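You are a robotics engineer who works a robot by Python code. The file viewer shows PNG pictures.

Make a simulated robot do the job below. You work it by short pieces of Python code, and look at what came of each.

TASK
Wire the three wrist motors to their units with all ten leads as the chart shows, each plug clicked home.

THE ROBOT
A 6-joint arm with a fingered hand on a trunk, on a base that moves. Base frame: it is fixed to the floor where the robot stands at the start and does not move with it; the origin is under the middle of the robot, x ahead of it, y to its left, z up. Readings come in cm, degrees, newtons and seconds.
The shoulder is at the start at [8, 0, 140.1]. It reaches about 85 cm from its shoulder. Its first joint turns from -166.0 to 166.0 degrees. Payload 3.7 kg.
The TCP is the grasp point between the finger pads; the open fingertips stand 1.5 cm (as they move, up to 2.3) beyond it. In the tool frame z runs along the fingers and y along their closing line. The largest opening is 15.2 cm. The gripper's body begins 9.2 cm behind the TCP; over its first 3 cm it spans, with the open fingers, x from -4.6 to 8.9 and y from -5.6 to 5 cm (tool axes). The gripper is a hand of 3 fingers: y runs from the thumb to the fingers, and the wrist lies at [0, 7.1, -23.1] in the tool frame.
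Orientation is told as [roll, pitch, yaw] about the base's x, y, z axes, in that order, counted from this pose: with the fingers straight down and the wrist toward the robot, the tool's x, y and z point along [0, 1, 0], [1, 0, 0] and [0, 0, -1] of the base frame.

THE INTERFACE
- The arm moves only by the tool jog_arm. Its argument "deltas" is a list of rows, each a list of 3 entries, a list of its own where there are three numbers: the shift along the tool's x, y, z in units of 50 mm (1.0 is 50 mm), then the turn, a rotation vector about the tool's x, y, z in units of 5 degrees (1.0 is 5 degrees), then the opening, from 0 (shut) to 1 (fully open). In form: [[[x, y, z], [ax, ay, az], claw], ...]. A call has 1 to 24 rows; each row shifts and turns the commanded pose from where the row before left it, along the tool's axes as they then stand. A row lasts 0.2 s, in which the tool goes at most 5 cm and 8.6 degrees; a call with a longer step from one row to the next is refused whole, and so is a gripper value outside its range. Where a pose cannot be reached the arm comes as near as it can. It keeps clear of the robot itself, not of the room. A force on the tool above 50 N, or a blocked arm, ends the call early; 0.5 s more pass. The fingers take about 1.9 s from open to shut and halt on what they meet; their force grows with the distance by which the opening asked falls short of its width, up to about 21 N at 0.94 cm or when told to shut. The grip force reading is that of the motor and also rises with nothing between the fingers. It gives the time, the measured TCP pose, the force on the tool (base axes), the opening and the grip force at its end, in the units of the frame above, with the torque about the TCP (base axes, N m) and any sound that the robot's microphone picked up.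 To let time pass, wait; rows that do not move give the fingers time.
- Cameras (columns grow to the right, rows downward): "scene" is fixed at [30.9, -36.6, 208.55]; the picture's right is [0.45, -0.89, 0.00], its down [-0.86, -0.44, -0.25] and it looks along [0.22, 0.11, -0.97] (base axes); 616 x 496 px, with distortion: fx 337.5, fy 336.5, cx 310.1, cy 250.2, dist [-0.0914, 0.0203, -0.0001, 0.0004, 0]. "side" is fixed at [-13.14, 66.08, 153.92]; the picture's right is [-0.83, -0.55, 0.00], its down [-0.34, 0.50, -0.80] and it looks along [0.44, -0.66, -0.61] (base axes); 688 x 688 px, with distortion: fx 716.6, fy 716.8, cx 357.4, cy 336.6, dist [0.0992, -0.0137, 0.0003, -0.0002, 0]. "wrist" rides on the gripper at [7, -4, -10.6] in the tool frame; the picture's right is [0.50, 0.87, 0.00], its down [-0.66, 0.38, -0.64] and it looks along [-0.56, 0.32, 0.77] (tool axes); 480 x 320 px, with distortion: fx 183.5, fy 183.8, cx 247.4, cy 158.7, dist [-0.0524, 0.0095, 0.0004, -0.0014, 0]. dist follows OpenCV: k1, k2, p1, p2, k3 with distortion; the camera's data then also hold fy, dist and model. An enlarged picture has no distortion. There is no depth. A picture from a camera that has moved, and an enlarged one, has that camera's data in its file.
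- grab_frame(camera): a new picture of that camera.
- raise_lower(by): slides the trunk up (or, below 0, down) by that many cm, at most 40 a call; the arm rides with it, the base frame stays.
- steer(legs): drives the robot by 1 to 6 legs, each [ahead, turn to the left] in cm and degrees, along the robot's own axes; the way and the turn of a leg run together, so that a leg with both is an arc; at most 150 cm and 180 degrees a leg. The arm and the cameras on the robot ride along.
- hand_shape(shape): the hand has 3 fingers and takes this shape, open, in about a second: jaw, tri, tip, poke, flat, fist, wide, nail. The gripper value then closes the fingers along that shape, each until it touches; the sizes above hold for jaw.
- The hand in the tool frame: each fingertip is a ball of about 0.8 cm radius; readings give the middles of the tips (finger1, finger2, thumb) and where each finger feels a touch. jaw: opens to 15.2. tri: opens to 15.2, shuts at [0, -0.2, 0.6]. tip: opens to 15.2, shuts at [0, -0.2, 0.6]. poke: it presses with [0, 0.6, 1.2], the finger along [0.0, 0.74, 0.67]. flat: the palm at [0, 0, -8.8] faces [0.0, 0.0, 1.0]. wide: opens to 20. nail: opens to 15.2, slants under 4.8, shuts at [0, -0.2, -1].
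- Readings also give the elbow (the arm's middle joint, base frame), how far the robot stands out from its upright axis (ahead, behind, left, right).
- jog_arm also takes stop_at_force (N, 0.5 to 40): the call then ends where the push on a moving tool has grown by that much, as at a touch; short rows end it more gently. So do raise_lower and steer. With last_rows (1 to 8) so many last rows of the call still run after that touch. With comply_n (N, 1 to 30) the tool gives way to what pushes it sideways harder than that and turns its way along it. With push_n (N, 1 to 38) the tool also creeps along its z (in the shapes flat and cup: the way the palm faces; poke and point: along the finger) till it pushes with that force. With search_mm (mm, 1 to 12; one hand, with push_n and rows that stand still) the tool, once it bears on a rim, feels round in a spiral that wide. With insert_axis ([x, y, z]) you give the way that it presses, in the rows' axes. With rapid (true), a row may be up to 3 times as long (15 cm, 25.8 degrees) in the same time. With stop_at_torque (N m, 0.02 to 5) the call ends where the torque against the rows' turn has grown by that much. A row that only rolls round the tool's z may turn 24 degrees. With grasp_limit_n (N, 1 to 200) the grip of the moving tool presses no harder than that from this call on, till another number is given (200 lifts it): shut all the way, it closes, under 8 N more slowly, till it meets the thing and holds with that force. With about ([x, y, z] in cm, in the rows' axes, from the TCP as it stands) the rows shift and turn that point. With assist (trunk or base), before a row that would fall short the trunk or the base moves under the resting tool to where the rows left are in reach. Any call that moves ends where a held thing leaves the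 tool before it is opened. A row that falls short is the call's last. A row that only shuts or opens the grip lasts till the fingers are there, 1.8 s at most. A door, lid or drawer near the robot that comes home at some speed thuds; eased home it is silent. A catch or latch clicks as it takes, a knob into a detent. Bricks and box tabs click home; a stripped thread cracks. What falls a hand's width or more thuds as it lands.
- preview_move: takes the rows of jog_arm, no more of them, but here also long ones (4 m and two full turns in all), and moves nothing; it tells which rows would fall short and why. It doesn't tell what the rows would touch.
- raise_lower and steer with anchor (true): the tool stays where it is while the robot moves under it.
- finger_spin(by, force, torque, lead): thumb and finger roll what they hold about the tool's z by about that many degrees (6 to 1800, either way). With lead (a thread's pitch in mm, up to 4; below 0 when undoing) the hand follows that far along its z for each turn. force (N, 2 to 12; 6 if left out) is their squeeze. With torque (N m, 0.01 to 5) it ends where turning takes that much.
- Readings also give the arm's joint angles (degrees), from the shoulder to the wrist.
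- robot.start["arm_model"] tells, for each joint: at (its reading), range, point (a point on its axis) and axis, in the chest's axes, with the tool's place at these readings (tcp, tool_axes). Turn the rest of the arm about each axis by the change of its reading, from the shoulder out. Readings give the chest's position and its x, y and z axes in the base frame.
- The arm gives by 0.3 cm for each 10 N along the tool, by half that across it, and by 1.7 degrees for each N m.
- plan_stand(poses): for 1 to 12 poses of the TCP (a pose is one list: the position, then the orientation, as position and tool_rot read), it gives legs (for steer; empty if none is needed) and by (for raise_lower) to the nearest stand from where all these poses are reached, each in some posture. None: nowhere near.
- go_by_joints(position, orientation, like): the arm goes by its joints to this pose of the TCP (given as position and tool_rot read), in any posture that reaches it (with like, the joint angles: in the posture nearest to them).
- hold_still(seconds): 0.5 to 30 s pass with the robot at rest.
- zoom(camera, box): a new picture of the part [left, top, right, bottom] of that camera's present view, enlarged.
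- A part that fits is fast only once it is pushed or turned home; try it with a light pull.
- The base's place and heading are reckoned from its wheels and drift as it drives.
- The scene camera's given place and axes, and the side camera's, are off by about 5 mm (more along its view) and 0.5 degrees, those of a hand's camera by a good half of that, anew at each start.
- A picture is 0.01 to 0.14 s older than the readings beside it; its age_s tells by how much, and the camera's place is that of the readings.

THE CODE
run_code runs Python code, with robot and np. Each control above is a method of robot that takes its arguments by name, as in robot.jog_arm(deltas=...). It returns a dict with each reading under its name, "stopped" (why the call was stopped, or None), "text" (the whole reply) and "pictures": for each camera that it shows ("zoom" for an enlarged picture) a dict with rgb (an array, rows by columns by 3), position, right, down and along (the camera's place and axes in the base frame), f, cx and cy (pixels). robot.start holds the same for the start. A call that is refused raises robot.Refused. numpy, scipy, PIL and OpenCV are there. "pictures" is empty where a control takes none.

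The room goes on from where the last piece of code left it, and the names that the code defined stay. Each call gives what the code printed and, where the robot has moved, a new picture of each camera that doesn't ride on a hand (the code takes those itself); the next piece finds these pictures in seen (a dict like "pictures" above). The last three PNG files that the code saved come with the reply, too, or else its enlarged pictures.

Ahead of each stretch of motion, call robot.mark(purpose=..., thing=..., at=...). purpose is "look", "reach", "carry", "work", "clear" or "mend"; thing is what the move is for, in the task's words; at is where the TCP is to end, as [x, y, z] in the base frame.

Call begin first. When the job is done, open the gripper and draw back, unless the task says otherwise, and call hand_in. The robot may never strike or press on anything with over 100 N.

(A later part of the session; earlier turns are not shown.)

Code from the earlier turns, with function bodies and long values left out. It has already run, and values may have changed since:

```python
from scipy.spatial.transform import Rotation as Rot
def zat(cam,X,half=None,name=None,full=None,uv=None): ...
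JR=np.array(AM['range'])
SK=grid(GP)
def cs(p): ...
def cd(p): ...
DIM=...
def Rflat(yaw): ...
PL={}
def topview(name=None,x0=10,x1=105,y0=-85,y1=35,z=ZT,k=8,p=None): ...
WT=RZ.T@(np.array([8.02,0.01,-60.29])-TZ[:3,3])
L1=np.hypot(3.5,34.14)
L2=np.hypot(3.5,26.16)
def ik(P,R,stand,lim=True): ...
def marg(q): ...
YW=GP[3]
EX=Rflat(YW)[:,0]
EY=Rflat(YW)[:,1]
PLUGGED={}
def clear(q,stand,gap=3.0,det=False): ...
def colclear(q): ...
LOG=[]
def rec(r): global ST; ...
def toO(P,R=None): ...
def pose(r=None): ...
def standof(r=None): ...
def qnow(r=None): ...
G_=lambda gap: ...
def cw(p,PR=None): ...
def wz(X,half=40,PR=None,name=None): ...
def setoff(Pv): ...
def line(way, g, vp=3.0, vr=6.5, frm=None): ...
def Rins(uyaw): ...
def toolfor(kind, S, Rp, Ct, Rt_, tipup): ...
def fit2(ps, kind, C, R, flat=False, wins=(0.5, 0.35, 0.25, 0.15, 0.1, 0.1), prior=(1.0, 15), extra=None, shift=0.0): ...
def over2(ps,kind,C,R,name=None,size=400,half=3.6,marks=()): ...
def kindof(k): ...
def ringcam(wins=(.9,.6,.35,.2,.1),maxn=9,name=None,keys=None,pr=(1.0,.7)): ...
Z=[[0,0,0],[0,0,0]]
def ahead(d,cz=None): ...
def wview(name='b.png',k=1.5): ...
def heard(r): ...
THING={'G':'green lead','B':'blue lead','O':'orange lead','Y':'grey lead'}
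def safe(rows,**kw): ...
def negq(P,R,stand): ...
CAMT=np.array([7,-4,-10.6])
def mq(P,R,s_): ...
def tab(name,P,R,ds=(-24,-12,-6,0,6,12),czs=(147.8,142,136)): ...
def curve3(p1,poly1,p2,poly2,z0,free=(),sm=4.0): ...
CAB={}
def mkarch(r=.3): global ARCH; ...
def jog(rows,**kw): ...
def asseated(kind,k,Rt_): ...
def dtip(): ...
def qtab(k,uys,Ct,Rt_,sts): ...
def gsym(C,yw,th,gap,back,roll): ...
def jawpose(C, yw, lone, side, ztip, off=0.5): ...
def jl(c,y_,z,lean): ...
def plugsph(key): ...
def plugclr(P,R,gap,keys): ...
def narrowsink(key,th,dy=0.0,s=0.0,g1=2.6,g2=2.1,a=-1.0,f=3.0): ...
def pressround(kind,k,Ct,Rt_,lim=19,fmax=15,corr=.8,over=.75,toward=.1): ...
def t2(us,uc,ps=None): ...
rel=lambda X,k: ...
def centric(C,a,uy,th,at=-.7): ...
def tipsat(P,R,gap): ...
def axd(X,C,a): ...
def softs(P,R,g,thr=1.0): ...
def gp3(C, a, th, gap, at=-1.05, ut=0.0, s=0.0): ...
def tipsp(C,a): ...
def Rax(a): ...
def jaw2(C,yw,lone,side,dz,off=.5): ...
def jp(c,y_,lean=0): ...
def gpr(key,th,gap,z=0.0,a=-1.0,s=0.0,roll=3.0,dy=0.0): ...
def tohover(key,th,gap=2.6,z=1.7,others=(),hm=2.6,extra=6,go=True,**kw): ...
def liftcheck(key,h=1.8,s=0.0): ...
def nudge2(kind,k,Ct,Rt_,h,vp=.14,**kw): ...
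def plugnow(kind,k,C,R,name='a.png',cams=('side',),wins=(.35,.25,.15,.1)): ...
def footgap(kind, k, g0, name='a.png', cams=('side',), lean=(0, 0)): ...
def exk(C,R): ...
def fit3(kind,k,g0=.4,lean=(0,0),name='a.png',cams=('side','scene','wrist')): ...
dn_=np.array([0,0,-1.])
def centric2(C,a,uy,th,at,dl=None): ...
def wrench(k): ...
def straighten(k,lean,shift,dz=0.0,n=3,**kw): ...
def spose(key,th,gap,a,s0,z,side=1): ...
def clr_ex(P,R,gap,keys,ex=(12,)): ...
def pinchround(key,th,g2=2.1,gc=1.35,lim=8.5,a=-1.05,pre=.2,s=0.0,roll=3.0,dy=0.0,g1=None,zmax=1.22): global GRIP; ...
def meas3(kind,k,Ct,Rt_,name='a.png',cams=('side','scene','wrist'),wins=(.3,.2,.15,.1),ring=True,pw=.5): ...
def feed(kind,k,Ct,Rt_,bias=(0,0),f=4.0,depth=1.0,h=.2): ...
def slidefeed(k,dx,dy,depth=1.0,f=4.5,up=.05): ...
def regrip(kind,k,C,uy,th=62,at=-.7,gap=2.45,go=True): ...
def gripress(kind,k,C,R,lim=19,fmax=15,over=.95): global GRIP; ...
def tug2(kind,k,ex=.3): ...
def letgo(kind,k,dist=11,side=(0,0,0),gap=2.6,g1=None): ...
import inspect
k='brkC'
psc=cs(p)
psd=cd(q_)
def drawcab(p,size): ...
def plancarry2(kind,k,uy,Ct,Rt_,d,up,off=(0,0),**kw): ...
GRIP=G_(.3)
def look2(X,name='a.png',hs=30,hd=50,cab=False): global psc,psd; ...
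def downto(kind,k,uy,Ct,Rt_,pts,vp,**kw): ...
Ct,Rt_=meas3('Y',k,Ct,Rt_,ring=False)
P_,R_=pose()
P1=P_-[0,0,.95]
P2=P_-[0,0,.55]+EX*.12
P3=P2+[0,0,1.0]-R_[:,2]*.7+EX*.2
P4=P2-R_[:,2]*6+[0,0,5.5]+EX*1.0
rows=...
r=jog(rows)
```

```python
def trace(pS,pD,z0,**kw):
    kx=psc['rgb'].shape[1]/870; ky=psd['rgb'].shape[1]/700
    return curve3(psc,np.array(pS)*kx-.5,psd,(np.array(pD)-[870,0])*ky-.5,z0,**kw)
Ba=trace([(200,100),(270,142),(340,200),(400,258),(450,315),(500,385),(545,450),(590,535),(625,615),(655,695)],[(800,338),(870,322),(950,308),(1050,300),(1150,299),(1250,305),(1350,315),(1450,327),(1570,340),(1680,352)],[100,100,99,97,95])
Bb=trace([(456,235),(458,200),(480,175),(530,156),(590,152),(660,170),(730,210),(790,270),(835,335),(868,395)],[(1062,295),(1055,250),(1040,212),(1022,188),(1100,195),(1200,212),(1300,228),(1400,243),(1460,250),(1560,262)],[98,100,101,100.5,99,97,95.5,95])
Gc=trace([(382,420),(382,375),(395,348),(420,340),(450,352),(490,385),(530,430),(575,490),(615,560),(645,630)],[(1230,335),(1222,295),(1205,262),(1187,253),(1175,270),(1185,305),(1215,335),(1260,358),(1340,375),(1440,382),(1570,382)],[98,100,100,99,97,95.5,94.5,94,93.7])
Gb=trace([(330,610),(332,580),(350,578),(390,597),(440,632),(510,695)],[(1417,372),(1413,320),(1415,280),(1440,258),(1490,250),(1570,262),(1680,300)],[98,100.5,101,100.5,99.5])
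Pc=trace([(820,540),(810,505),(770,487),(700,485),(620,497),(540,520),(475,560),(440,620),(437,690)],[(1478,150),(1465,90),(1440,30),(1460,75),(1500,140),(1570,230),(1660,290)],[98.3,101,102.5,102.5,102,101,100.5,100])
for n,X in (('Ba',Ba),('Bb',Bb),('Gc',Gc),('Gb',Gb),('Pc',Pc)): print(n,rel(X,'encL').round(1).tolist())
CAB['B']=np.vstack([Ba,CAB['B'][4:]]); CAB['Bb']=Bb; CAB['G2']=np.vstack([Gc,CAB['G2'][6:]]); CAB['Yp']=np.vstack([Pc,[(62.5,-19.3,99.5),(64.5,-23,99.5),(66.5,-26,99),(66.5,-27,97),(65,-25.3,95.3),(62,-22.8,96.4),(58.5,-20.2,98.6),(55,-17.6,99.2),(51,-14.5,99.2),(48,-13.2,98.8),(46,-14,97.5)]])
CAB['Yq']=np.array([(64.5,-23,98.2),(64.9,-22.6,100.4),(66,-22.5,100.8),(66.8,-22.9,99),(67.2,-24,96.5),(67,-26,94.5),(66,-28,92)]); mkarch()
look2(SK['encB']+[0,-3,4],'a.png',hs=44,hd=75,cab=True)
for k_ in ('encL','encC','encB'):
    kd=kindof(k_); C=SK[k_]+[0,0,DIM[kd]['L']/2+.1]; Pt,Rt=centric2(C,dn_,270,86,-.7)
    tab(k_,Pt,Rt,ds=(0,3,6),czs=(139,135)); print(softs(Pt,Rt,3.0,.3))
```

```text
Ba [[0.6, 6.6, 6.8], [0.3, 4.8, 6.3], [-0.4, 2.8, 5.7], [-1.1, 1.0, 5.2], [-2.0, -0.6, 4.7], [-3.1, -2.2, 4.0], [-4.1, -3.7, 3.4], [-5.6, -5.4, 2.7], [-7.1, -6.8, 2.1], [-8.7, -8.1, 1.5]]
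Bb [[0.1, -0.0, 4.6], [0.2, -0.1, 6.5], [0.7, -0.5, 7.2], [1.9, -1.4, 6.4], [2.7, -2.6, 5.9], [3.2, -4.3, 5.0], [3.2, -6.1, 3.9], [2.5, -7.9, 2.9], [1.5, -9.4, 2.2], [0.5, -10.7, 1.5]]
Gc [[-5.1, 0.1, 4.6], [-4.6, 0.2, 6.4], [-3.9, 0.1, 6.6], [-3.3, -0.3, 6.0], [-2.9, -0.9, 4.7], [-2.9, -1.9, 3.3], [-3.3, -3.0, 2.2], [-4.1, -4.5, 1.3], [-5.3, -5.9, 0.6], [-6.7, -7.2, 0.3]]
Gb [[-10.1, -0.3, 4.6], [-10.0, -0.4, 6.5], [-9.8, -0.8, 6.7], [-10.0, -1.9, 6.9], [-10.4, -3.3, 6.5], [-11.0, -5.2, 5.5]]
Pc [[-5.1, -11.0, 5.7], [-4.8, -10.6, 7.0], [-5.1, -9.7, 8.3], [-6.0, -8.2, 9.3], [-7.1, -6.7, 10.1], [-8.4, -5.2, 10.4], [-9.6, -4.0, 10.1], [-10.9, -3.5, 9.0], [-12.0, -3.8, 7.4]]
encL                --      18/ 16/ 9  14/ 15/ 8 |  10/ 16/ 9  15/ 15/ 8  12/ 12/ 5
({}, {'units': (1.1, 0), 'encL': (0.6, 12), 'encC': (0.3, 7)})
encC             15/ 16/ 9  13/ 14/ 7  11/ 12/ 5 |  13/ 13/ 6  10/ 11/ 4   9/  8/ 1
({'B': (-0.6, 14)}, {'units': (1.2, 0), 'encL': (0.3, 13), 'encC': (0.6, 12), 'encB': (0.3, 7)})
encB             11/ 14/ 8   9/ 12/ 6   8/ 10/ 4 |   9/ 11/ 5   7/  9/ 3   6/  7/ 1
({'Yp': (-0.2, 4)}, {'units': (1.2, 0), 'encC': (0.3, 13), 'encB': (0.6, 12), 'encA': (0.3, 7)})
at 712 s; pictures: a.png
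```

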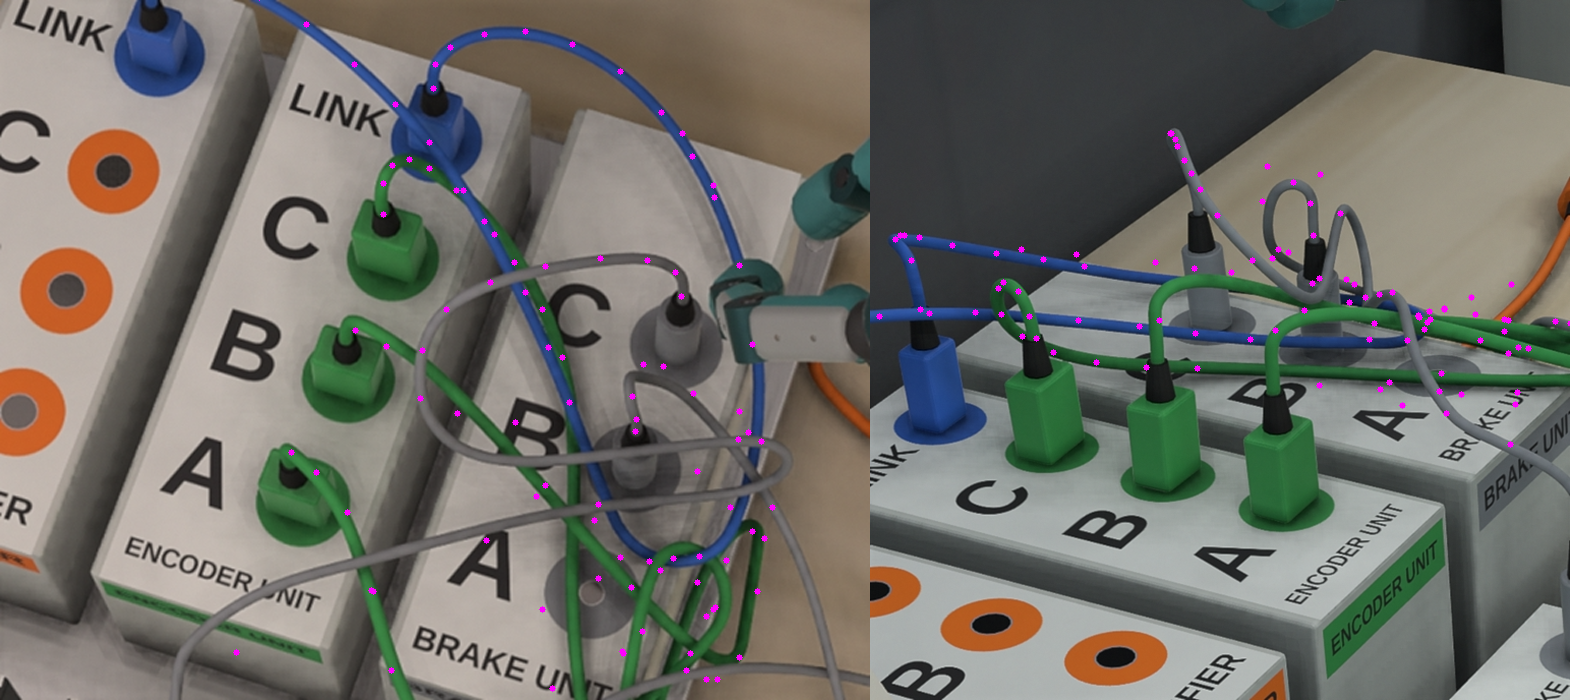

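```python
print(JR)
print({k_:(v[1].round(1),round(v[2])) for k_,v in PL.items()})
topview('a.png',x0=5,x1=100,y0=-35,y1=65,k=9,p=cs(robot.grab_frame(camera='scene')['pictures']['scene']))
```

```text
[[-164.  164.]
 [ -66.  124.]
 [   0.    0.]
 [   2.  147.]
 [-164.  164.]
 [-115.   55.]
 [-172.  172.]]
{'O1a': (array([ 74. , -56.7,  83.4]), -48), 'O1b': (array([ 63. , -55.3,  83.4]), -120), 'G1a': (array([ 58.9, -45.2,  83.2]), -98), 'G1b': (array([ 69.2, -49.8,  83.2]), -61), 'G2a': (array([ 53.4, -51.6,  83.2]), -158), 'G2b': (array([ 83.1, -40.2,  83.2]), -6), 'Ba': (array([ 54.1, -36.2,  83.1]), 169), 'Bb': (array([ 52.3, -40.9,  83.1]), 180), 'Y1a': (array([ 53.6, -62.5,  83.2]), -115), 'Y1b': (array([ 51.2, -58.5,  83.1]), -64), 'Y2a': (array([ 52.7, -59.4,  83.1]), -119), 'Y2b': (array([ 60.5, -54.6,  83.1]), -84), 'G3a': (array([ 47.1, -63.8,  83.2]), -77), 'G3b': (array([ 50.5, -66.3,  83.2]), -80), 'O2a': (array([ 36.2, -43.3,  83.4]), 99), 'O2b': (array([ 40.1, -42.7,  83.4]), 99), 'O3a': (array([23. , 17.9, 83.4]), -86), 'O3b': (array([26.9, 18.1, 83.4]), -86), 'Y3a': (array([65.3, 19.1, 83.1]), -74), 'Y3b': (array([68.5, 20. , 83.1]), -74), 'tmp': (array([ 58. , -68.3,  83.1]), -92)}
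at 712 s; pictures: a.png
```

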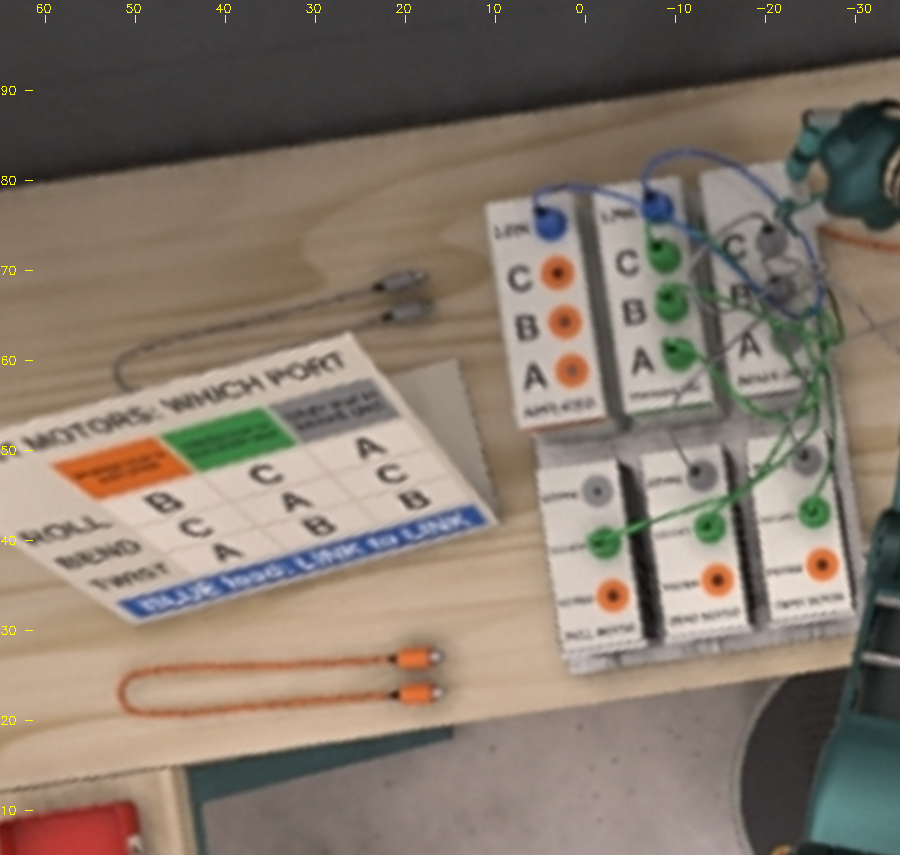

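```python
def search(P,R,xs,ys,czs=(147.8,),hd=None,top=8,gap=2.6,negonly=False):
    o=[]
    for x in xs:
        for y in ys:
            for cz in czs:
                h=hd if hd is not None else np.degrees(np.arctan2(P[1]-y,P[0]-x)); s_=(x,y,h,cz)
                for q in ik(P,R,s_):
                    if negonly and q[5]>0: continue
                    c=clear(q,s_,gap); o.append((round(min(c[0]*2,marg(q),6*colclear(q)),1),x,y,round(h),cz,round(c[0],1),round(c[1],1),q.round().astype(int).tolist()))
    o.sort(reverse=True)
    for l in o[:top]: print(l)
    return o
for key in ('Y3a','Y3b'):
    for th in (48,38):
        P,R=gpr(key,th,2.1,0); print(key,th,'wrist',(P+R@WT).round(1),softs(P,R,2.1)[1]); search(P,R,range(-5,30,4),range(-45,25,5),top=4)
```

```text
Y3a 48 wrist [ 54.1  32.1 102.3] {'table': (-0.1, 6)}
(np.float64(-1.7), 27, 20, 0, 147.8, np.float64(-0.9), np.float64(-0.2), [147, -61, 0, 80, 36, -59, -58])
(np.float64(-2.5), 27, 15, 7, 147.8, np.float64(-1.3), np.float64(-0.2), [147, -62, 0, 76, -135, 54, 120])
(np.float64(-2.6), 27, 15, 7, 147.8, np.float64(-1.3), np.float64(-0.2), [147, -62, 0, 76, 45, -54, -60])
(np.float64(-2.8), 23, 20, 0, 147.8, np.float64(-1.4), np.float64(-0.2), [152, -62, 0, 75, 35, -54, -64])
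Y3a 38 wrist [ 55.   28.7 104.5] {'table': (-0.0, 6)}
(np.float64(-1.6), 27, 20, 0, 147.8, np.float64(-0.8), np.float64(-0.1), [156, -64, 0, 88, 20, -62, -49])
(np.float64(-2.2), 27, 15, 7, 147.8, np.float64(-1.1), np.float64(-0.1), [155, -65, 0, 86, 27, -57, -47])
(np.float64(-2.7), 23, 20, 0, 147.8, np.float64(-1.3), np.float64(-0.1), [160, -66, 0, 83, 18, -55, -53])
(np.float64(-3.0), 27, 10, 14, 147.8, np.float64(-1.5), np.float64(-0.1), [155, -66, 0, 81, 34, -52, -48])
Y3b 48 wrist [ 57.4  33.  102.3] {'table': (-0.1, 6)}
(np.float64(3.9), 27, 20, 1, 147.8, np.float64(1.9), np.float64(-0.2), [151, -62, 0, 75, 37, -54, -63])
(np.float64(3.1), 27, 15, 8, 147.8, np.float64(1.5), np.float64(-0.2), [151, -62, 0, 70, 46, -49, -66])
(np.float64(3.1), 27, 15, 8, 147.8, np.float64(1.5), np.float64(-0.2), [151, -62, 0, 70, -134, 49, 114])
(np.float64(2.6), 23, 20, 1, 147.8, np.float64(1.3), np.float64(-0.2), [155, -62, 0, 68, 37, -48, -70])
Y3b 38 wrist [ 58.3  29.6 104.5] {'table': (-0.0, 6)}
(np.float64(0.6), 27, 0, 26, 147.8, np.float64(0.3), np.float64(-0.1), [159, -65, 0, 60, 57, -36, -69])
(np.float64(0.6), 27, 0, 26, 147.8, np.float64(0.3), np.float64(-0.1), [159, -65, 0, 60, -123, 36, 111])
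(np.float64(0.5), 23, 5, 19, 147.8, np.float64(0.3), np.float64(-0.1), [161, -65, 0, 60, -133, 36, 113])
(np.float64(0.5), 23, 5, 19, 147.8, np.float64(0.2), np.float64(-0.1), [161, -65, 0, 60, 47, -36, -67])
at 712 s; pictures: none, as the robot has not moved
```

```python
print(L1,L2,WT); ds=(-10,-4,3,9,15,20); czs=(147.8,140)
print(' '*15,ds,czs)
for key in ('Y3a','Y3b'):
    kd,C,yw=PL[key]
    for lone in (0,1,2):
        for side in (1,-1):
            P,R=jaw2(C,yw,lone,side,.3); tab('%s l%d s%d'%(key,lone,side),P,R,ds,czs)
for key in ('O3a','O3b'):
    P,R=gpr(key,48,3.3,0); tab(key,P,R,ds,czs)
Cy,Ry_=Ct.copy(),Rt_.copy()
for k_,uys in (('roll_brake',(120,135,150,210,225,240,270)),('brkA',(200,225,250,270,290)),('roll_pow',(135,160,180,200)),('bend_pow',(160,180,200)),('twist_pow',(180,225,250,270))):
    for uy in uys:
        P,R=toolfor('Y',SK[k_],Rins(YW+uy),Cy,Ry_,0); tab('%s %d'%(k_,uy),P,R,ds,czs)
```

```text
34.3189393775507 26.393097582511984 [  0.     7.07 -23.06]
                (-10, -4, 3, 9, 15, 20) (147.8, 140)
Y3a l0 s1           --         --         --         --         --         --     |     --         --         --         --         --         --    
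Y3a l0 s-1          --         --         --         --         --         --     |     --         --         --         --         --         --    
Y3a l1 s1           --         --         --         --         --         --     |     --         --         --         --         --         --    
Y3a l1 s-1          --         --         --         --         --         --     |     --         --         --         --         --         --    
Y3a l2 s1           --         --         --         --         --         --     |     --         --         --         --         --         --    
Y3a l2 s-1          --         --         --         --         --         --     |     --         --         --         --         --         --    
Y3b l0 s1           --         --         --         --         --         --     |     --         --         --         --         --         --    
Y3b l0 s-1          --         --         --         --         --         --     |     --         --         --         --         --         --    
Y3b l1 s1           --         --         --         --         --         --     |     --         --         --         --         --         --    
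Y3b l1 s-1          --         --         --         --         --         --     |     --         --         --         --         --         --    
Y3b l2 s1           --         --         --         --         --         --     |     --         --         --         --         --         --    
Y3b l2 s-1          --         --         --         --         --         --     |     --         --         --         --         --         --    
O3a                 --         --         --         --         --         --     |     --         --         --         --         --         --    
O3b                 --         --         --         --         --         --     |     --         --         --         --         --         --    
roll_brake 120      --         --         --         --         --         --     |     --         --         --         --         --         --    
roll_brake 135      --         --         --         --         --         --     |     --         --         --         --         --         --    
roll_brake 150      --       1/ 17/12     --         --         --         --     |   5/ 17/12     --         --         --         --         --    
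roll_brake 210   63/ 15/10  56/ 15/10  39/ 15/10  30/ 15/10  24/ 15/10  12/ 15/10 |  51/ 15/10  41/ 15/10  32/ 15/10  27/ 13/10  17/ 11/10   5/ 10/ 6
roll_brake 225   64/ 15/ 9  53/ 15/ 9  28/ 15/ 9  16/ 15/ 9  21/ 15/ 9  29/ 15/ 9 |  48/ 15/ 9  37/ 15/ 9  28/ 15/ 9  17/ 15/ 9  18/ 13/ 9  17/ 12/ 7
roll_brake 240   28/ 13/ 7  36/ 13/ 7  22/ 13/ 7   2/ 13/ 7  -1/ 13/ 7  20/ 13/ 7 |  27/ 13/ 7  32/ 13/ 7  25/ 13/ 7   3/ 13/ 7  -1/ 13/ 7  14/ 13/ 7
roll_brake 270   27/ 12/ 5  20/ 12/ 5  16/ 12/ 5  13/ 12/ 5 -16/ 12/ 5 -35/ 12/ 5 |   9/ 12/ 5   5/ 12/ 5   1/ 11/ 5     --         --         --    
brkA 200         58/ 14/ 7  58/ 14/ 7  44/ 14/ 7  10/ 14/ 7 -26/ 14/ 7 -54/ 14/ 7 |  54/ 14/ 7  43/ 13/ 7  29/ 13/ 7  18/ 13/ 7 -20/ 13/ 7 -52/ 14/ 7
brkA 225            --       1/ 15/ 9     --         --         --     -29/ 15/ 9 |   8/ 15/ 8   8/ 14/ 8   7/ 14/ 7   4/ 13/ 7     --         --    
brkA 250         29/ 18/12  26/ 18/12  23/ 17/11  23/ 16/10  27/ 16/ 9  13/ 15/ 9 |  16/ 17/11  11/ 15/10   9/ 12/ 8   9/ 11/ 7  12/ 10/ 6  16/ 10/ 5
brkA 270            --      26/ 20/15  40/ 19/13  36/ 17/11  30/ 16/ 9  25/ 15/ 8 |  17/ 20/15  32/ 17/12  26/ 14/ 9  23/ 11/ 7  22/ 10/ 5  17/  8/ 3
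brkA 290            --         --      28/ 20/15  22/ 19/12  16/ 16/ 9  11/ 14/ 7 |     --       9/ 20/15  21/ 16/10  15/ 12/ 6  10/  9/ 3   5/  7/ 1
roll_pow 135        --         --         --         --         --         --     |     --         --         --         --         --         --    
roll_pow 160      3/ 18/18     --         --         --         --         --     |     --         --         --         --         --         --    
roll_pow 180     17/ 19/19   9/ 19/19     --         --         --         --     |  10/ 19/19   2/ 19/19     --         --         --         --    
roll_pow 200     37/ 19/19  28/ 19/19  15/ 19/19   2/ 19/18     --         --     |  29/ 19/19  20/ 19/19   8/ 17/19     --         --         --    
bend_pow 160      7/ 17/15     --         --         --         --         --     |   0/ 17/15     --         --         --         --         --    
bend_pow 180     26/ 19/18  17/ 19/18   3/ 19/18     --         --         --     |  19/ 19/18  10/ 19/18     --         --         --         --    
bend_pow 200     20/ 19/19   5/ 19/19  14/ 19/19   2/ 19/19     --         --     |  22/ 19/19   6/ 19/19  14/ 19/19     --         --         --    
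twist_pow 180     9/ 19/18 -14/ 19/18 -15/ 19/18     --         --         --     |  12/ 19/18 -14/ 19/18 -16/ 19/18     --         --         --    
twist_pow 225       --     -28/ 19/19 -35/ 19/19  25/ 19/19     --         --     |     --         --     -33/ 19/19   9/ 18/17     --         --    
twist_pow 250    30/ 19/18  14/ 19/18  -0/ 19/18  14/ 19/17     --         --     |  15/ 19/18  16/ 19/18   0/ 18/18  11/ 17/17     --         --    
twist_pow 270    36/ 20/17  30/ 19/17  21/ 19/17   9/ 18/16     --         --     |  28/ 18/17  22/ 17/17  14/ 16/16   2/ 15/15     --         --
at 712 s; pictures: none, as the robot has not moved
```

```python
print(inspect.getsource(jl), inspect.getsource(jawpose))
for key in ('Y3a','Y3b'):
    kd,C,yw=PL[key]
    for lone in (0,1,2):
        for side in (1,-1):
            P,R=jaw2(C,yw,lone,side,.3); print(key,lone,side,'wrist',(P+R@WT).round(1),'cam',(P+R@CAMT).round(1),softs(P,R,3.8)[1]); search(P,R,range(3,26,4),range(-30,16,5),czs=(147.8,141,134),top=2,negonly=True,gap=3.8)
```

```text
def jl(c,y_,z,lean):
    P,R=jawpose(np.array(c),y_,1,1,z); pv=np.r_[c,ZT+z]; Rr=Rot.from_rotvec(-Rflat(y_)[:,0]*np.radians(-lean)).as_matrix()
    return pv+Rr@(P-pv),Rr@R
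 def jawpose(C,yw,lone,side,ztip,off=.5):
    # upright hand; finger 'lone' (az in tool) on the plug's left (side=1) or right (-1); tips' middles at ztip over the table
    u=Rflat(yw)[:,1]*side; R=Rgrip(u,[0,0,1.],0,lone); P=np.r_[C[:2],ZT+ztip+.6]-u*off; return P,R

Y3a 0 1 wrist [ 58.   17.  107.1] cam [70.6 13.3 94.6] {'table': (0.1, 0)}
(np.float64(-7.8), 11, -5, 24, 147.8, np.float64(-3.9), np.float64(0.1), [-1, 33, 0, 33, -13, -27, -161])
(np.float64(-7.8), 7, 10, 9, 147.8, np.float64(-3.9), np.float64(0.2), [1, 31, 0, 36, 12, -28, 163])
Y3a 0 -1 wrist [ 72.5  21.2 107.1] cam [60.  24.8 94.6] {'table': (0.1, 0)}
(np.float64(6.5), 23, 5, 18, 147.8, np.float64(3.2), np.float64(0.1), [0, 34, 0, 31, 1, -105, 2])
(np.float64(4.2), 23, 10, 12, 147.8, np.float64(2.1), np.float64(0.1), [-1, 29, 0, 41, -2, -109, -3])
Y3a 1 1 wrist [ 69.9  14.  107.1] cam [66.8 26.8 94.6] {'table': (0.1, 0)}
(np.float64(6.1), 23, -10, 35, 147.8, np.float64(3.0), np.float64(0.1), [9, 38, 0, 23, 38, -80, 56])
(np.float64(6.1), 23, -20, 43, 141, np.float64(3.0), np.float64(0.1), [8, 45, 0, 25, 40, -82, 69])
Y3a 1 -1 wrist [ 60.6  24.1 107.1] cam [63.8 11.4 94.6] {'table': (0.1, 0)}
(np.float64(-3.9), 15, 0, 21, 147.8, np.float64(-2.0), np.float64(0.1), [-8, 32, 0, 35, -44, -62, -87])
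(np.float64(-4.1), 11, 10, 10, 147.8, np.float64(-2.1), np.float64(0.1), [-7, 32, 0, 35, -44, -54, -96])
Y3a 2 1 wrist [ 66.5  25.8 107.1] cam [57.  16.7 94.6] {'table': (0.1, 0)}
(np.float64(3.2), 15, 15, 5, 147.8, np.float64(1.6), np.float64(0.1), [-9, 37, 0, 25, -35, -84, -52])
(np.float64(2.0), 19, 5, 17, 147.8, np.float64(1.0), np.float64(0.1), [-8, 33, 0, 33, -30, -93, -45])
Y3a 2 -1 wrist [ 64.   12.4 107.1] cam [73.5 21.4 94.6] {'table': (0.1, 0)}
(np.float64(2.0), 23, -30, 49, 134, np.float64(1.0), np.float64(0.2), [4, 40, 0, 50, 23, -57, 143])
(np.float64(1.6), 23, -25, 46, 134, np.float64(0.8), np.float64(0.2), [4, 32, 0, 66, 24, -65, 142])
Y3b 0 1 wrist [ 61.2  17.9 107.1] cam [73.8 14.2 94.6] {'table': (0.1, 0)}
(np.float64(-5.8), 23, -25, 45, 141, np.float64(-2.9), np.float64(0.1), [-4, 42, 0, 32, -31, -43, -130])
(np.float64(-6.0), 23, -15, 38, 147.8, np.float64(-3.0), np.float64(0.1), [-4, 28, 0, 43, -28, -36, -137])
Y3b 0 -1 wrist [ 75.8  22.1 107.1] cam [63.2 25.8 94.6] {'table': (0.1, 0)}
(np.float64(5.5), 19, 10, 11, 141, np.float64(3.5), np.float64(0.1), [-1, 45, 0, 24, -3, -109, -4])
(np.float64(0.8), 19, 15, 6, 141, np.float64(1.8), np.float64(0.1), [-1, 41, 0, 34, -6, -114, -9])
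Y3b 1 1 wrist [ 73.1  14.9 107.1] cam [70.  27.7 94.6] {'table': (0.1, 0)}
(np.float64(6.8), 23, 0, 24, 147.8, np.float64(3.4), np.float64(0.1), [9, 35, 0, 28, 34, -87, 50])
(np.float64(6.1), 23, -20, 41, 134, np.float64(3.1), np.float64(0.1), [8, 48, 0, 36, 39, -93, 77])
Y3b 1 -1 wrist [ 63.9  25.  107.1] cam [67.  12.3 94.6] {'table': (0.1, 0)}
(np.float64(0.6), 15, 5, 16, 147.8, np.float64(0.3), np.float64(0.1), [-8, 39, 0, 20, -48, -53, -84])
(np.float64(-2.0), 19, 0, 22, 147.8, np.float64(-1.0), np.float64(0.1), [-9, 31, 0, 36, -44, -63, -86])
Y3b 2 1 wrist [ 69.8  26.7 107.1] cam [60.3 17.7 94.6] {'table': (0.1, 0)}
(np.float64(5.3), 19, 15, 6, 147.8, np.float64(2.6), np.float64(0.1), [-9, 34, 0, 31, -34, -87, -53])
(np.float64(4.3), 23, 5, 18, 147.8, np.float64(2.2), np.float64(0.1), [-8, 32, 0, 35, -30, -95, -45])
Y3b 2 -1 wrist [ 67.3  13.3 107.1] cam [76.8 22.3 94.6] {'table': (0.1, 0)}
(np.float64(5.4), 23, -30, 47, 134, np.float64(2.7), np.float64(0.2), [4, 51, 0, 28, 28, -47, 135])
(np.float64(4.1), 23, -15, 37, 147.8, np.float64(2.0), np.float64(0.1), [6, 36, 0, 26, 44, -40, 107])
at 712 s; pictures: none, as the robot has not moved
```

```python
k='encL'; C=SK[k]+[0,0,1.5+.15]; Pt,Rt=centric2(C,dn_,270,88,-.65); Ph=Pt+[0,0,7.2]
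P_,R_=pose(); Rm=R_@Rot.from_rotvec(Rot.from_matrix(R_.T@Rt).as_rotvec()*.55).as_matrix()
way=[(np.array([72.0,-19,106.6]),Rm),(Ph,Rt)]; rows=line(way,[G_(3.4),G_(4.2)],vp=2.4,vr=5.5); rows2=line([(Pt,Rt)],G_(3.4),vp=1.5,frm=(Ph,Rt))
print(robot.preview_move(deltas=rows+rows2)['text'][:600])
Pc_,Rc_=P_,R_
for a,b,c in rows+rows2:
    Pc_=Pc_+Rc_@(np.array(a)*5); Rc_=Rc_@Rot.from_rotvec(np.radians(np.array(b)*5)).as_matrix(); q=negq(Pc_,Rc_,standof()); print(Pc_.round(1),None if q is None else q.round(),softs(Pc_,Rc_,c*15.2,1.0))
```

```text
would fall short: row 12, 13 (row 12: the arm is stretched; short by 1.5 cm and 0.0 degrees; the last pose is in reach with the trunk moved by -5.0 cm; with assist the robot looks for a place from which the rows are in reach)
fingertips at the last pose, as now bent (base frame): [[72.4, -12.6, 95.2], [70.3, -10.1, 95.4], [73.6, -9.6, 95.3]]
[ 70.1 -24.9 106.5] [ 18.  42.   0.  74.  44. -72. 166.] ({}, {})
[ 70.7 -22.9 106.5] [ 14.  44.   0.  72.  40. -72. 165.] ({}, {})
[ 71.4 -21.  106.6] [ 10.  47.   0.  68.  35. -73. 163.] ({}, {})
[ 72.  -19.  106.6] [  7.  50.   0.  64.  31. -72. 162.] ({}, {})
[ 72.2 -16.9 105.8] [  3.  52.   0.  59.  28. -71. 160.] ({}, {})
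[ 72.4 -14.9 105. ] [  0.  55.   0.  54.  24. -69. 159.] ({}, {})
[ 72.6 -12.8 104.2] [ -3.  58.   0.  46.  21. -65. 157.] ({}, {})
[ 72.8 -10.7 103.4] [ -6.  63.   0.  35.  18. -60. 156.] ({}, {})
[ 72.8 -10.7 102. ] [ -6.  63.   0.  31.  18. -57. 154.] ({}, {})
[ 72.8 -10.7 100.6] [ -6.  64.   0.  26.  19. -53. 153.] ({'G2': (0.7, 6), 'B': (0.8, 6)}, {'encL': (1.9, 0)})
[ 72.8 -10.7  99.1] None ({'G2': (0.8, 6), 'B': (0.1, 6)}, {'encL': (1.1, 0), 'encC': (1.2, 6)})
[ 72.8 -10.7  97.7] None ({'G2': (0.9, 7), 'B': (0.6, 6)}, {'encL': (0.8, 12), 'encC': (0.9, 6)})
[ 72.8 -10.7  96.2] None ({}, {'units': (1.2, 0), 'encL': (0.8, 12), 'encC': (0.4, 7)})
at 712 s; pictures: scene, side
```

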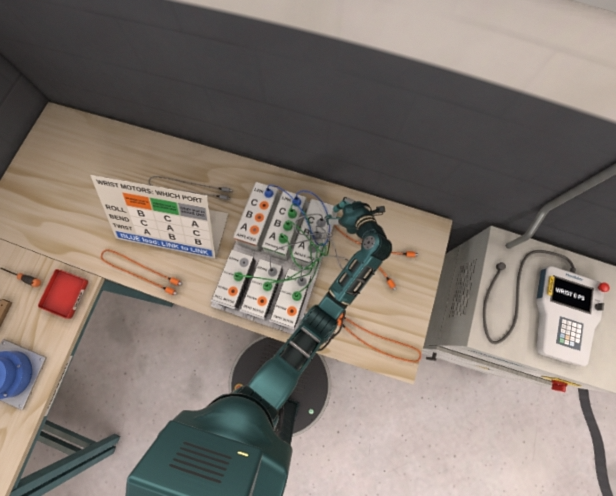

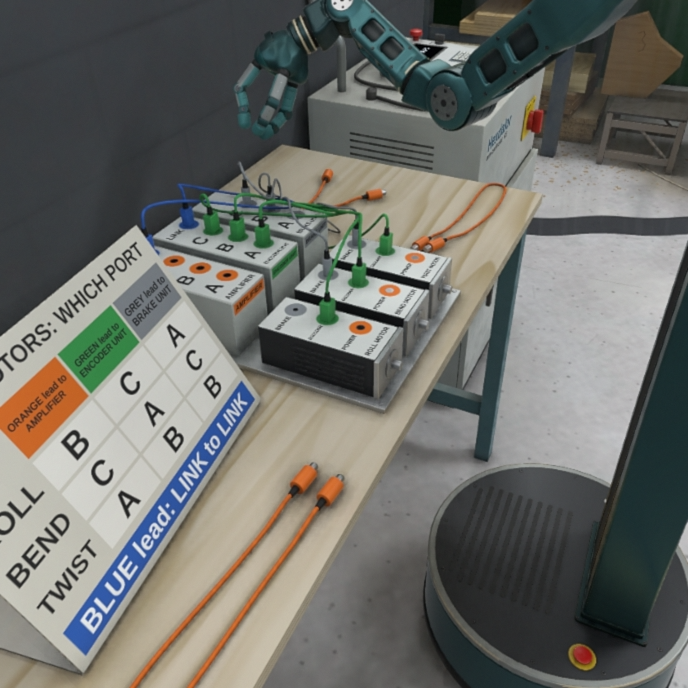

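```python
robot.mark(purpose='reach',thing=THING['B'],at=toO(Pt).tolist())
r=rec(robot.steer(legs=[[4,0]])); print(r['stopped'],standof(),pose()[0])
P_,R_=pose(); way=[(np.array([73.2,-18.5,106.3]),Rm),(Ph,Rt)]
r=safe(line(way,[G_(3.4),G_(4.2)],vp=2.2,vr=5.5))
Pv,Rv,pc=ringcam(wins=(.9,.6,.4,.2,.1)); setoff(Pv); wview('b.png',2); print(rel(pose()[0],k))
def fit4(kind,k,g0=.1,name='a.png',cams=('side','scene','wrist'),uy=180):
    D=DIM[kind]; Pv,Rv,pc=ringcam(wins=(.3,.2,.1)); setoff(Pv); C=SK[k]+[0,0,g0+D['L']/2]
    ps=[{'side':lambda:cd(zat('side',C,half=26)),'scene':lambda:cs(zat('scene',C,half=17)),'wrist':lambda:cw(wz(C,half=60))}[c]() for c in cams]
    def exk(C,R):
        X=C+R[:,0]*((C[2]-SK[k][2]+.25)/-R[2,0]); return (X-SK[k])[:2]/.03
    C2,R2,q=fit2(ps,kind,C,Rins(YW+uy),wins=(.3,.2,.15,.1),shift=.06,extra=exk); over2(ps,kind,C2,R2,name,size=480,half=4.2)
    print('foot',rel(C2+R2[:,0]*D['L']/2,k),'lean',np.degrees(-R2[:,0]@Rflat(YW))[:2].round(1),'yaw %.1f'%(np.degrees(np.arctan2(R2[1,2],R2[0,2]))-YW),q)
    P_,R_=pose(); print('tips',rel(P_+np.array(ST['fingertips'])@R_.T,k).tolist()); return C2,R2
C2,R2=fit4('B',k)
```

```text
None (np.float64(7.543338728516387), np.float64(-33.40280578216206), 10.533419526180182, np.float64(139.02805220715726)) [ 73.44 -26.16 106.44]
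rings {'encL': 51, 'encC': 25, 'brkC': 59, 'encB': 41, 'brkB': 43, 'ampC': 58, 'encA': 38, 'ampB': 72} res 0.006 seen-read [ 0.04 -0.07 -0.11] rot [ 0.28 -0.04 -0.42]
[ 0.18  0.01 10.12]
rings {'encL': 51, 'encC': 20, 'brkC': 58, 'encB': 40, 'brkB': 43, 'ampC': 58, 'encA': 38, 'ampB': 72} res 0.006 seen-read [-0.   -0.    0.01] rot [ 0.29 -0.06 -0.42]
foot [-0.   -0.    0.12] lean [ 2.3 -1.2] yaw -173.3 (0.02, 181, 218, [121, 3, 94], [[0.01, -0.0], [0.03, 0.07]])
tips [[0.19, -2.82, 9.31], [-2.4, 1.42, 9.59], [2.78, 1.55, 9.55]]
at 715 s; pictures: scene, side, b.png, a.png
```

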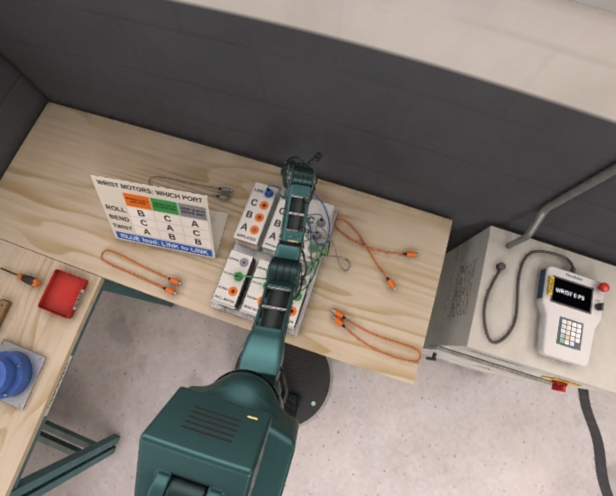

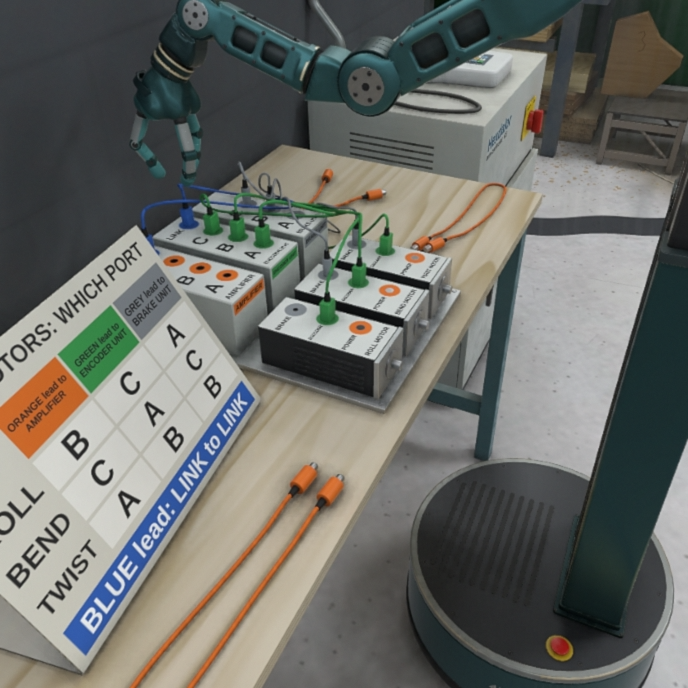

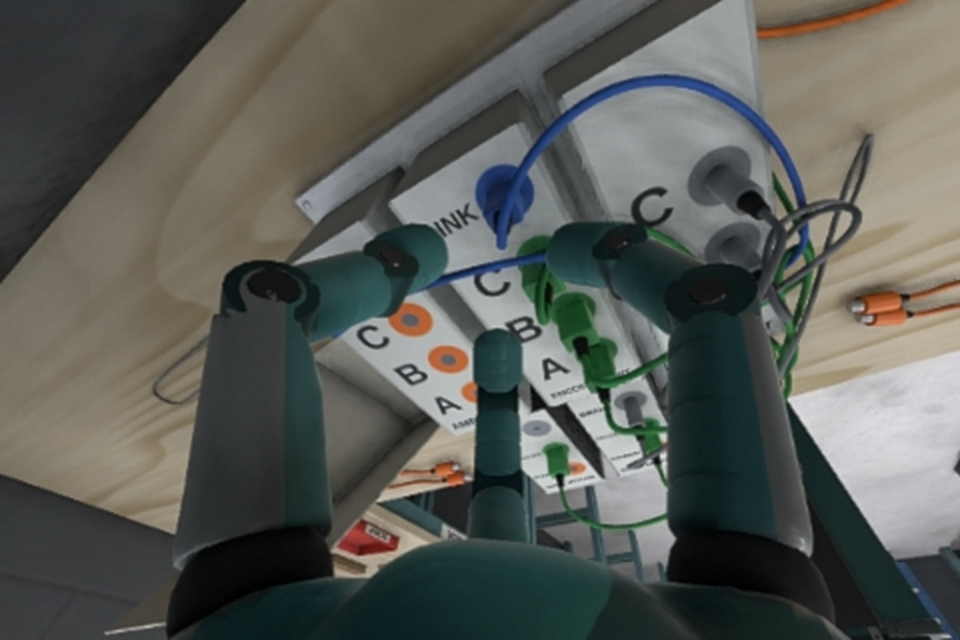

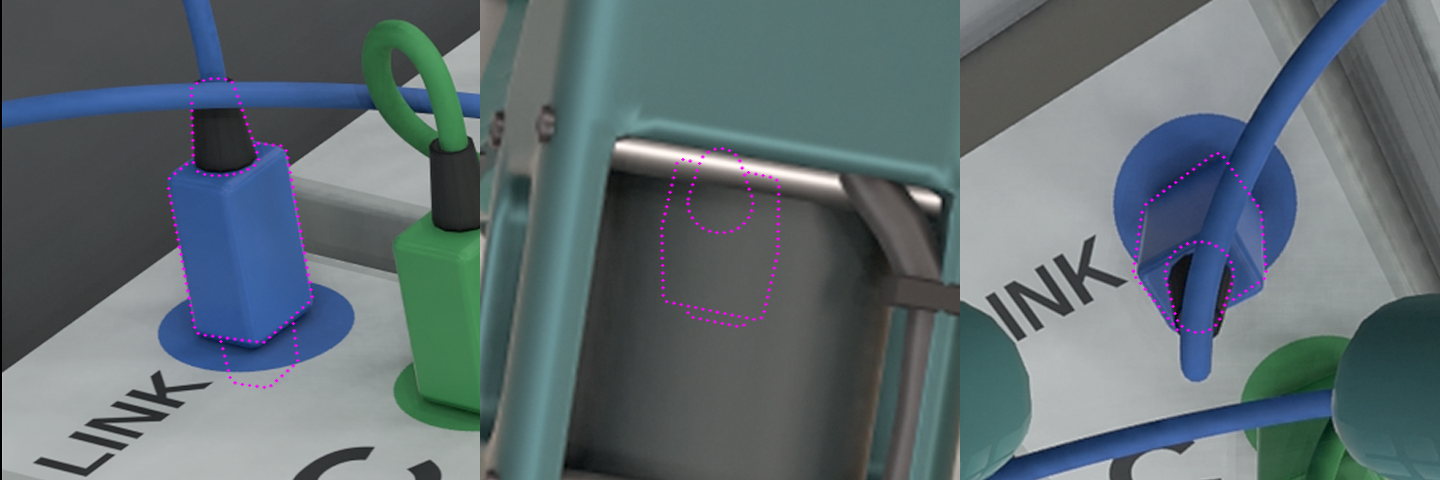

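```python
C=SK[k]+[0,0,1.62]+EX*.07-EY*.03; Pt,Rt=centric2(C,dn_,275,88,-.6)
r=jog(line([(Pt+[0,0,2.2],Rt),(Pt,Rt)],[G_(4.2),G_(3.1)],vp=[1.7,.6]),stop_at_force=4); print(r['force'],r.get('touch'))
C2,R2=fit4('B',k)
```

```text
[0.3, 0.9, 1.8] [None, [-3.47, 2.59, -0.27], None]
rings {'encL': 20, 'brkC': 57, 'ampL': 10, 'encB': 26, 'brkB': 26, 'ampC': 46, 'encA': 24, 'ampB': 72} res 0.006 seen-read [-0.01  0.04  0.02] rot [ 0.25 -0.07 -0.31]
foot [-0.02 -0.    0.13] lean [-0.4  1.2] yaw -180.6 (0.018, 159, 187, [77, 5, 105], [[-0.0, 0.04], [0.03, -0.01]])
tips [[0.14, -2.4, 2.24], [-2.09, 0.84, 2.28], [2.0, 1.27, 2.22]]
at 719 s; pictures: scene, side, a.png
```

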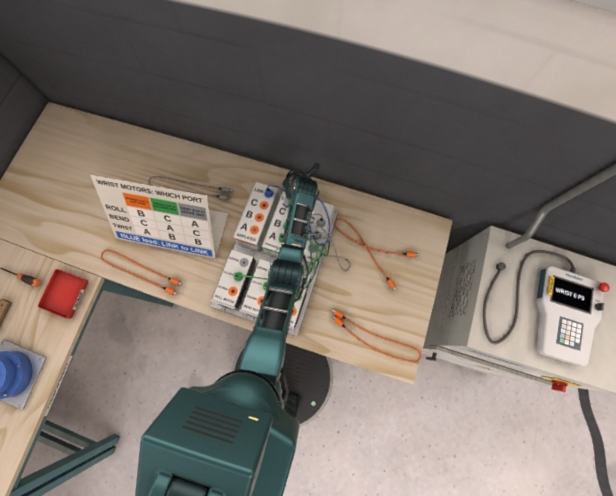

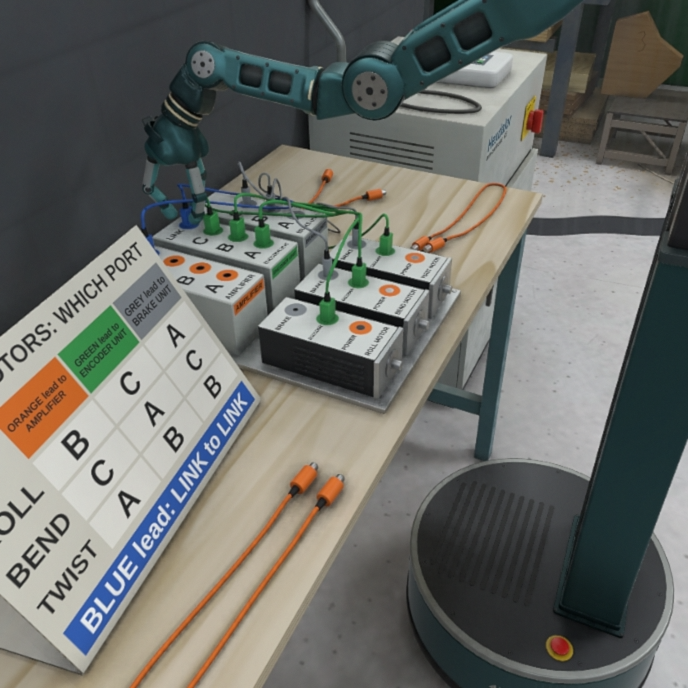

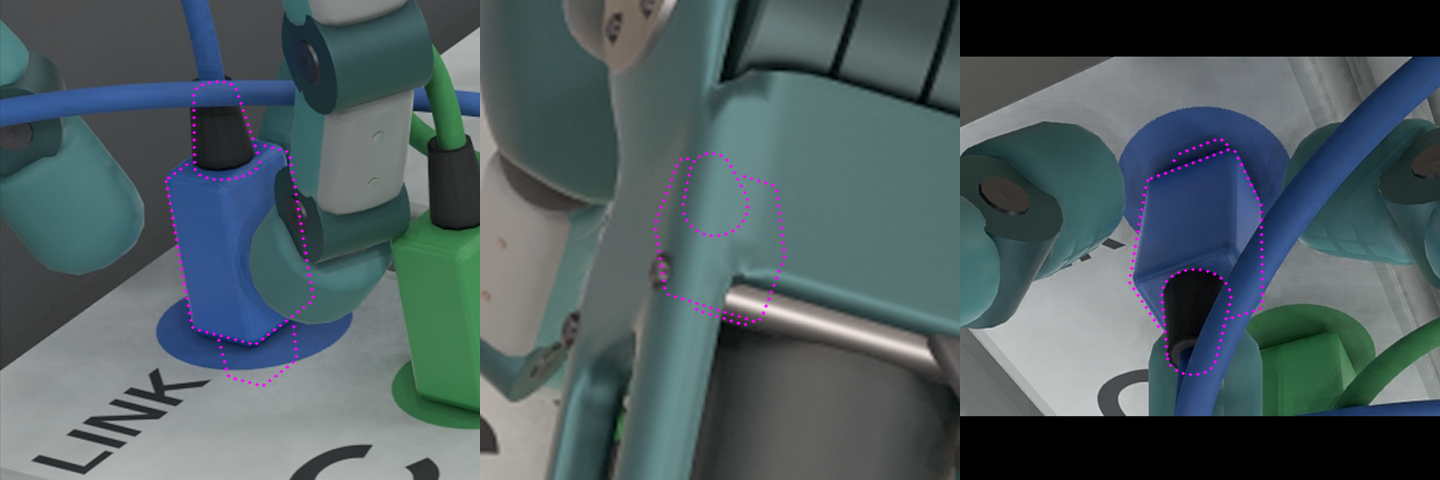

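```python
def pulltest(kind,k,ex=.5,sh=(0,0),lim=19):
    global GRIP
    GRIP=G_(.3); P_,R_=pose(); robot.mark(purpose='work',thing=THING[kind],at=toO(P_+[0,0,.4]).tolist())
    r=jog(line([(P_+EX*sh[0]+EY*sh[1],R_)],0.0,vp=1)+[Z+[0.0]]*3,grasp_limit_n=lim); print('grip',wrench(k),r['finger_force'],dtip(),r.get('touch'),heard(r))
    P_,R_=pose(); F=np.array(r.get('mean force',r['force'])); lat=F*[1,1,0]/22
    r=jog(line([(P_+lat+[0,0,F[2]/14+ex],R_)],0.0,vp=.17)+[Z+[0.0]]*2); print('pull',wrench(k),r['finger_force'],heard(r))
    return fit4(kind,k) if not DIM[kind]['rd'] else fit3(kind,k,.1)
C2,R2=pulltest('B',k,.45,(.03,-.1))
```

```text
grip (array([ 0.1, -0.9, -0.3]), array([ 1., -3.,  2.])) 19.7 2.5 [[0.49, 0.28, 0.6], [-0.88, 0.25, 0.56], [-0.31, -1.0, 0.52]] []
pull (array([-1.1, -1.8, -7.7]), array([-1.,  2., -2.])) 18.9 []
rings {'encL': 21, 'encC': 21, 'brkC': 59, 'encB': 26, 'brkB': 35, 'ampC': 20, 'encA': 24, 'ampB': 72} res 0.005 seen-read [ 0.13  0.05 -0.05] rot [ 0.16 -0.27 -0.39]
foot [-0.    0.04  0.37] lean [-0.9  4.4] yaw -175.3 (0.022, 123, 146, [70, 4, 72], [[0.01, -0.05], [0.05, -0.02]])
tips [[0.2, -1.29, 2.41], [-1.15, 0.25, 2.52], [1.33, 0.58, 2.52]]
at 722 s; pictures: scene, side, a.png
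```

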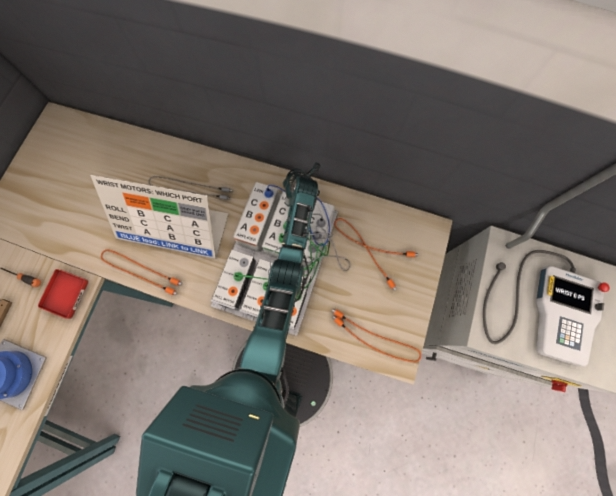

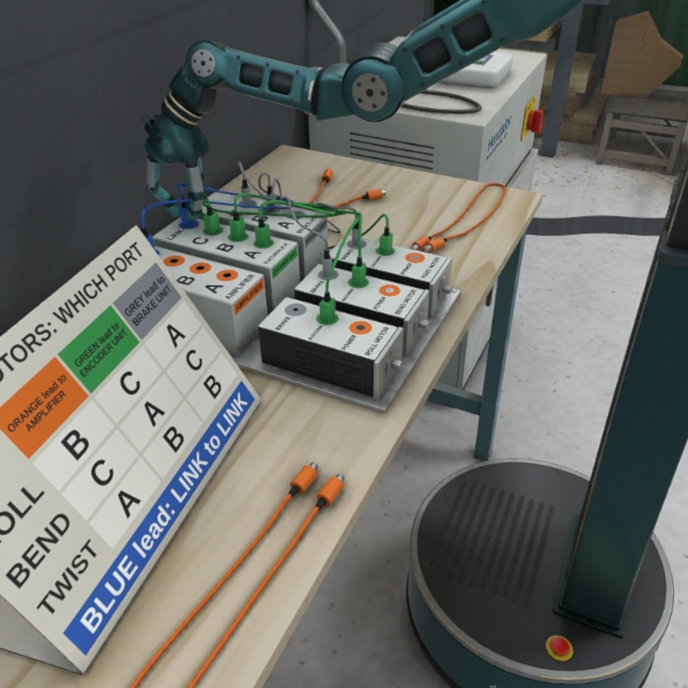

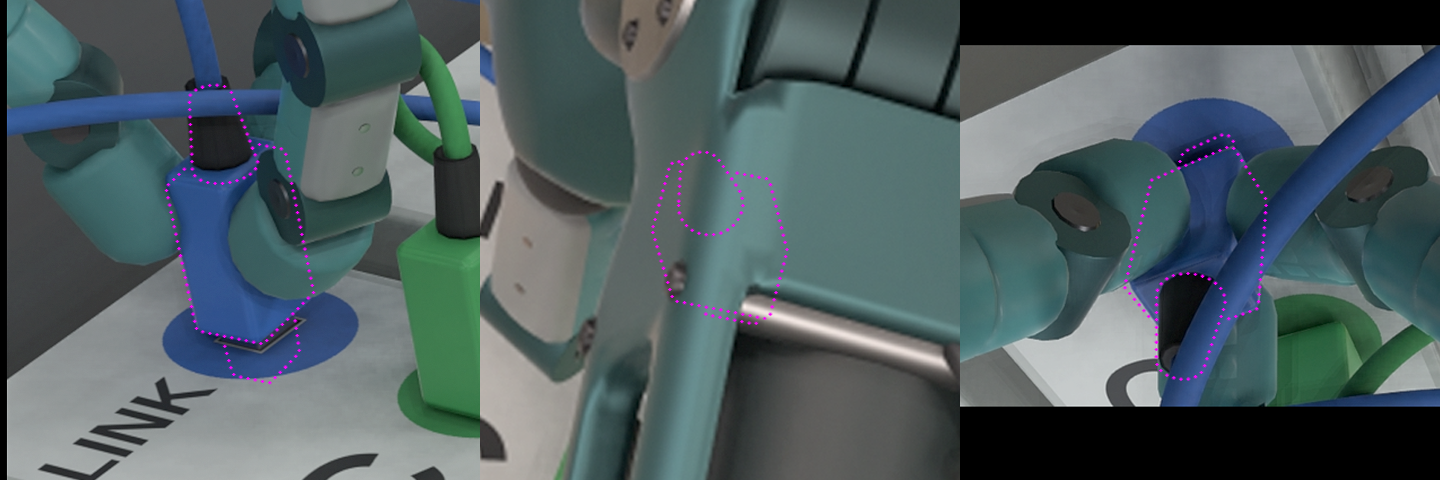

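```python
r=straighten(k,(-.5,2.5),(-.05,-.07),0.0,n=3); C2,R2=fit4('B',k,.37)
```

```text
(array([-0.6,  0.2, -7.8]), array([-4., -1., -1.])) [] 19.0 2.58
rings {'encL': 17, 'brkC': 57, 'encB': 28, 'brkB': 35, 'ampC': 26, 'encA': 26, 'brkA': 15} res 0.007 seen-read [0.01 0.04 0.11] rot [ 0.15 -0.1  -0.47]
foot [-0.01  0.01  0.4 ] lean [-1.5  1.8] yaw -175.8 (0.02, 125, 153, [76, 6, 71], [[-0.02, -0.01], [0.06, -0.03]])
tips [[0.19, -1.45, 2.38], [-1.25, 0.16, 2.47], [1.31, 0.42, 2.56]]
at 723 s; pictures: scene, side, a.png
```

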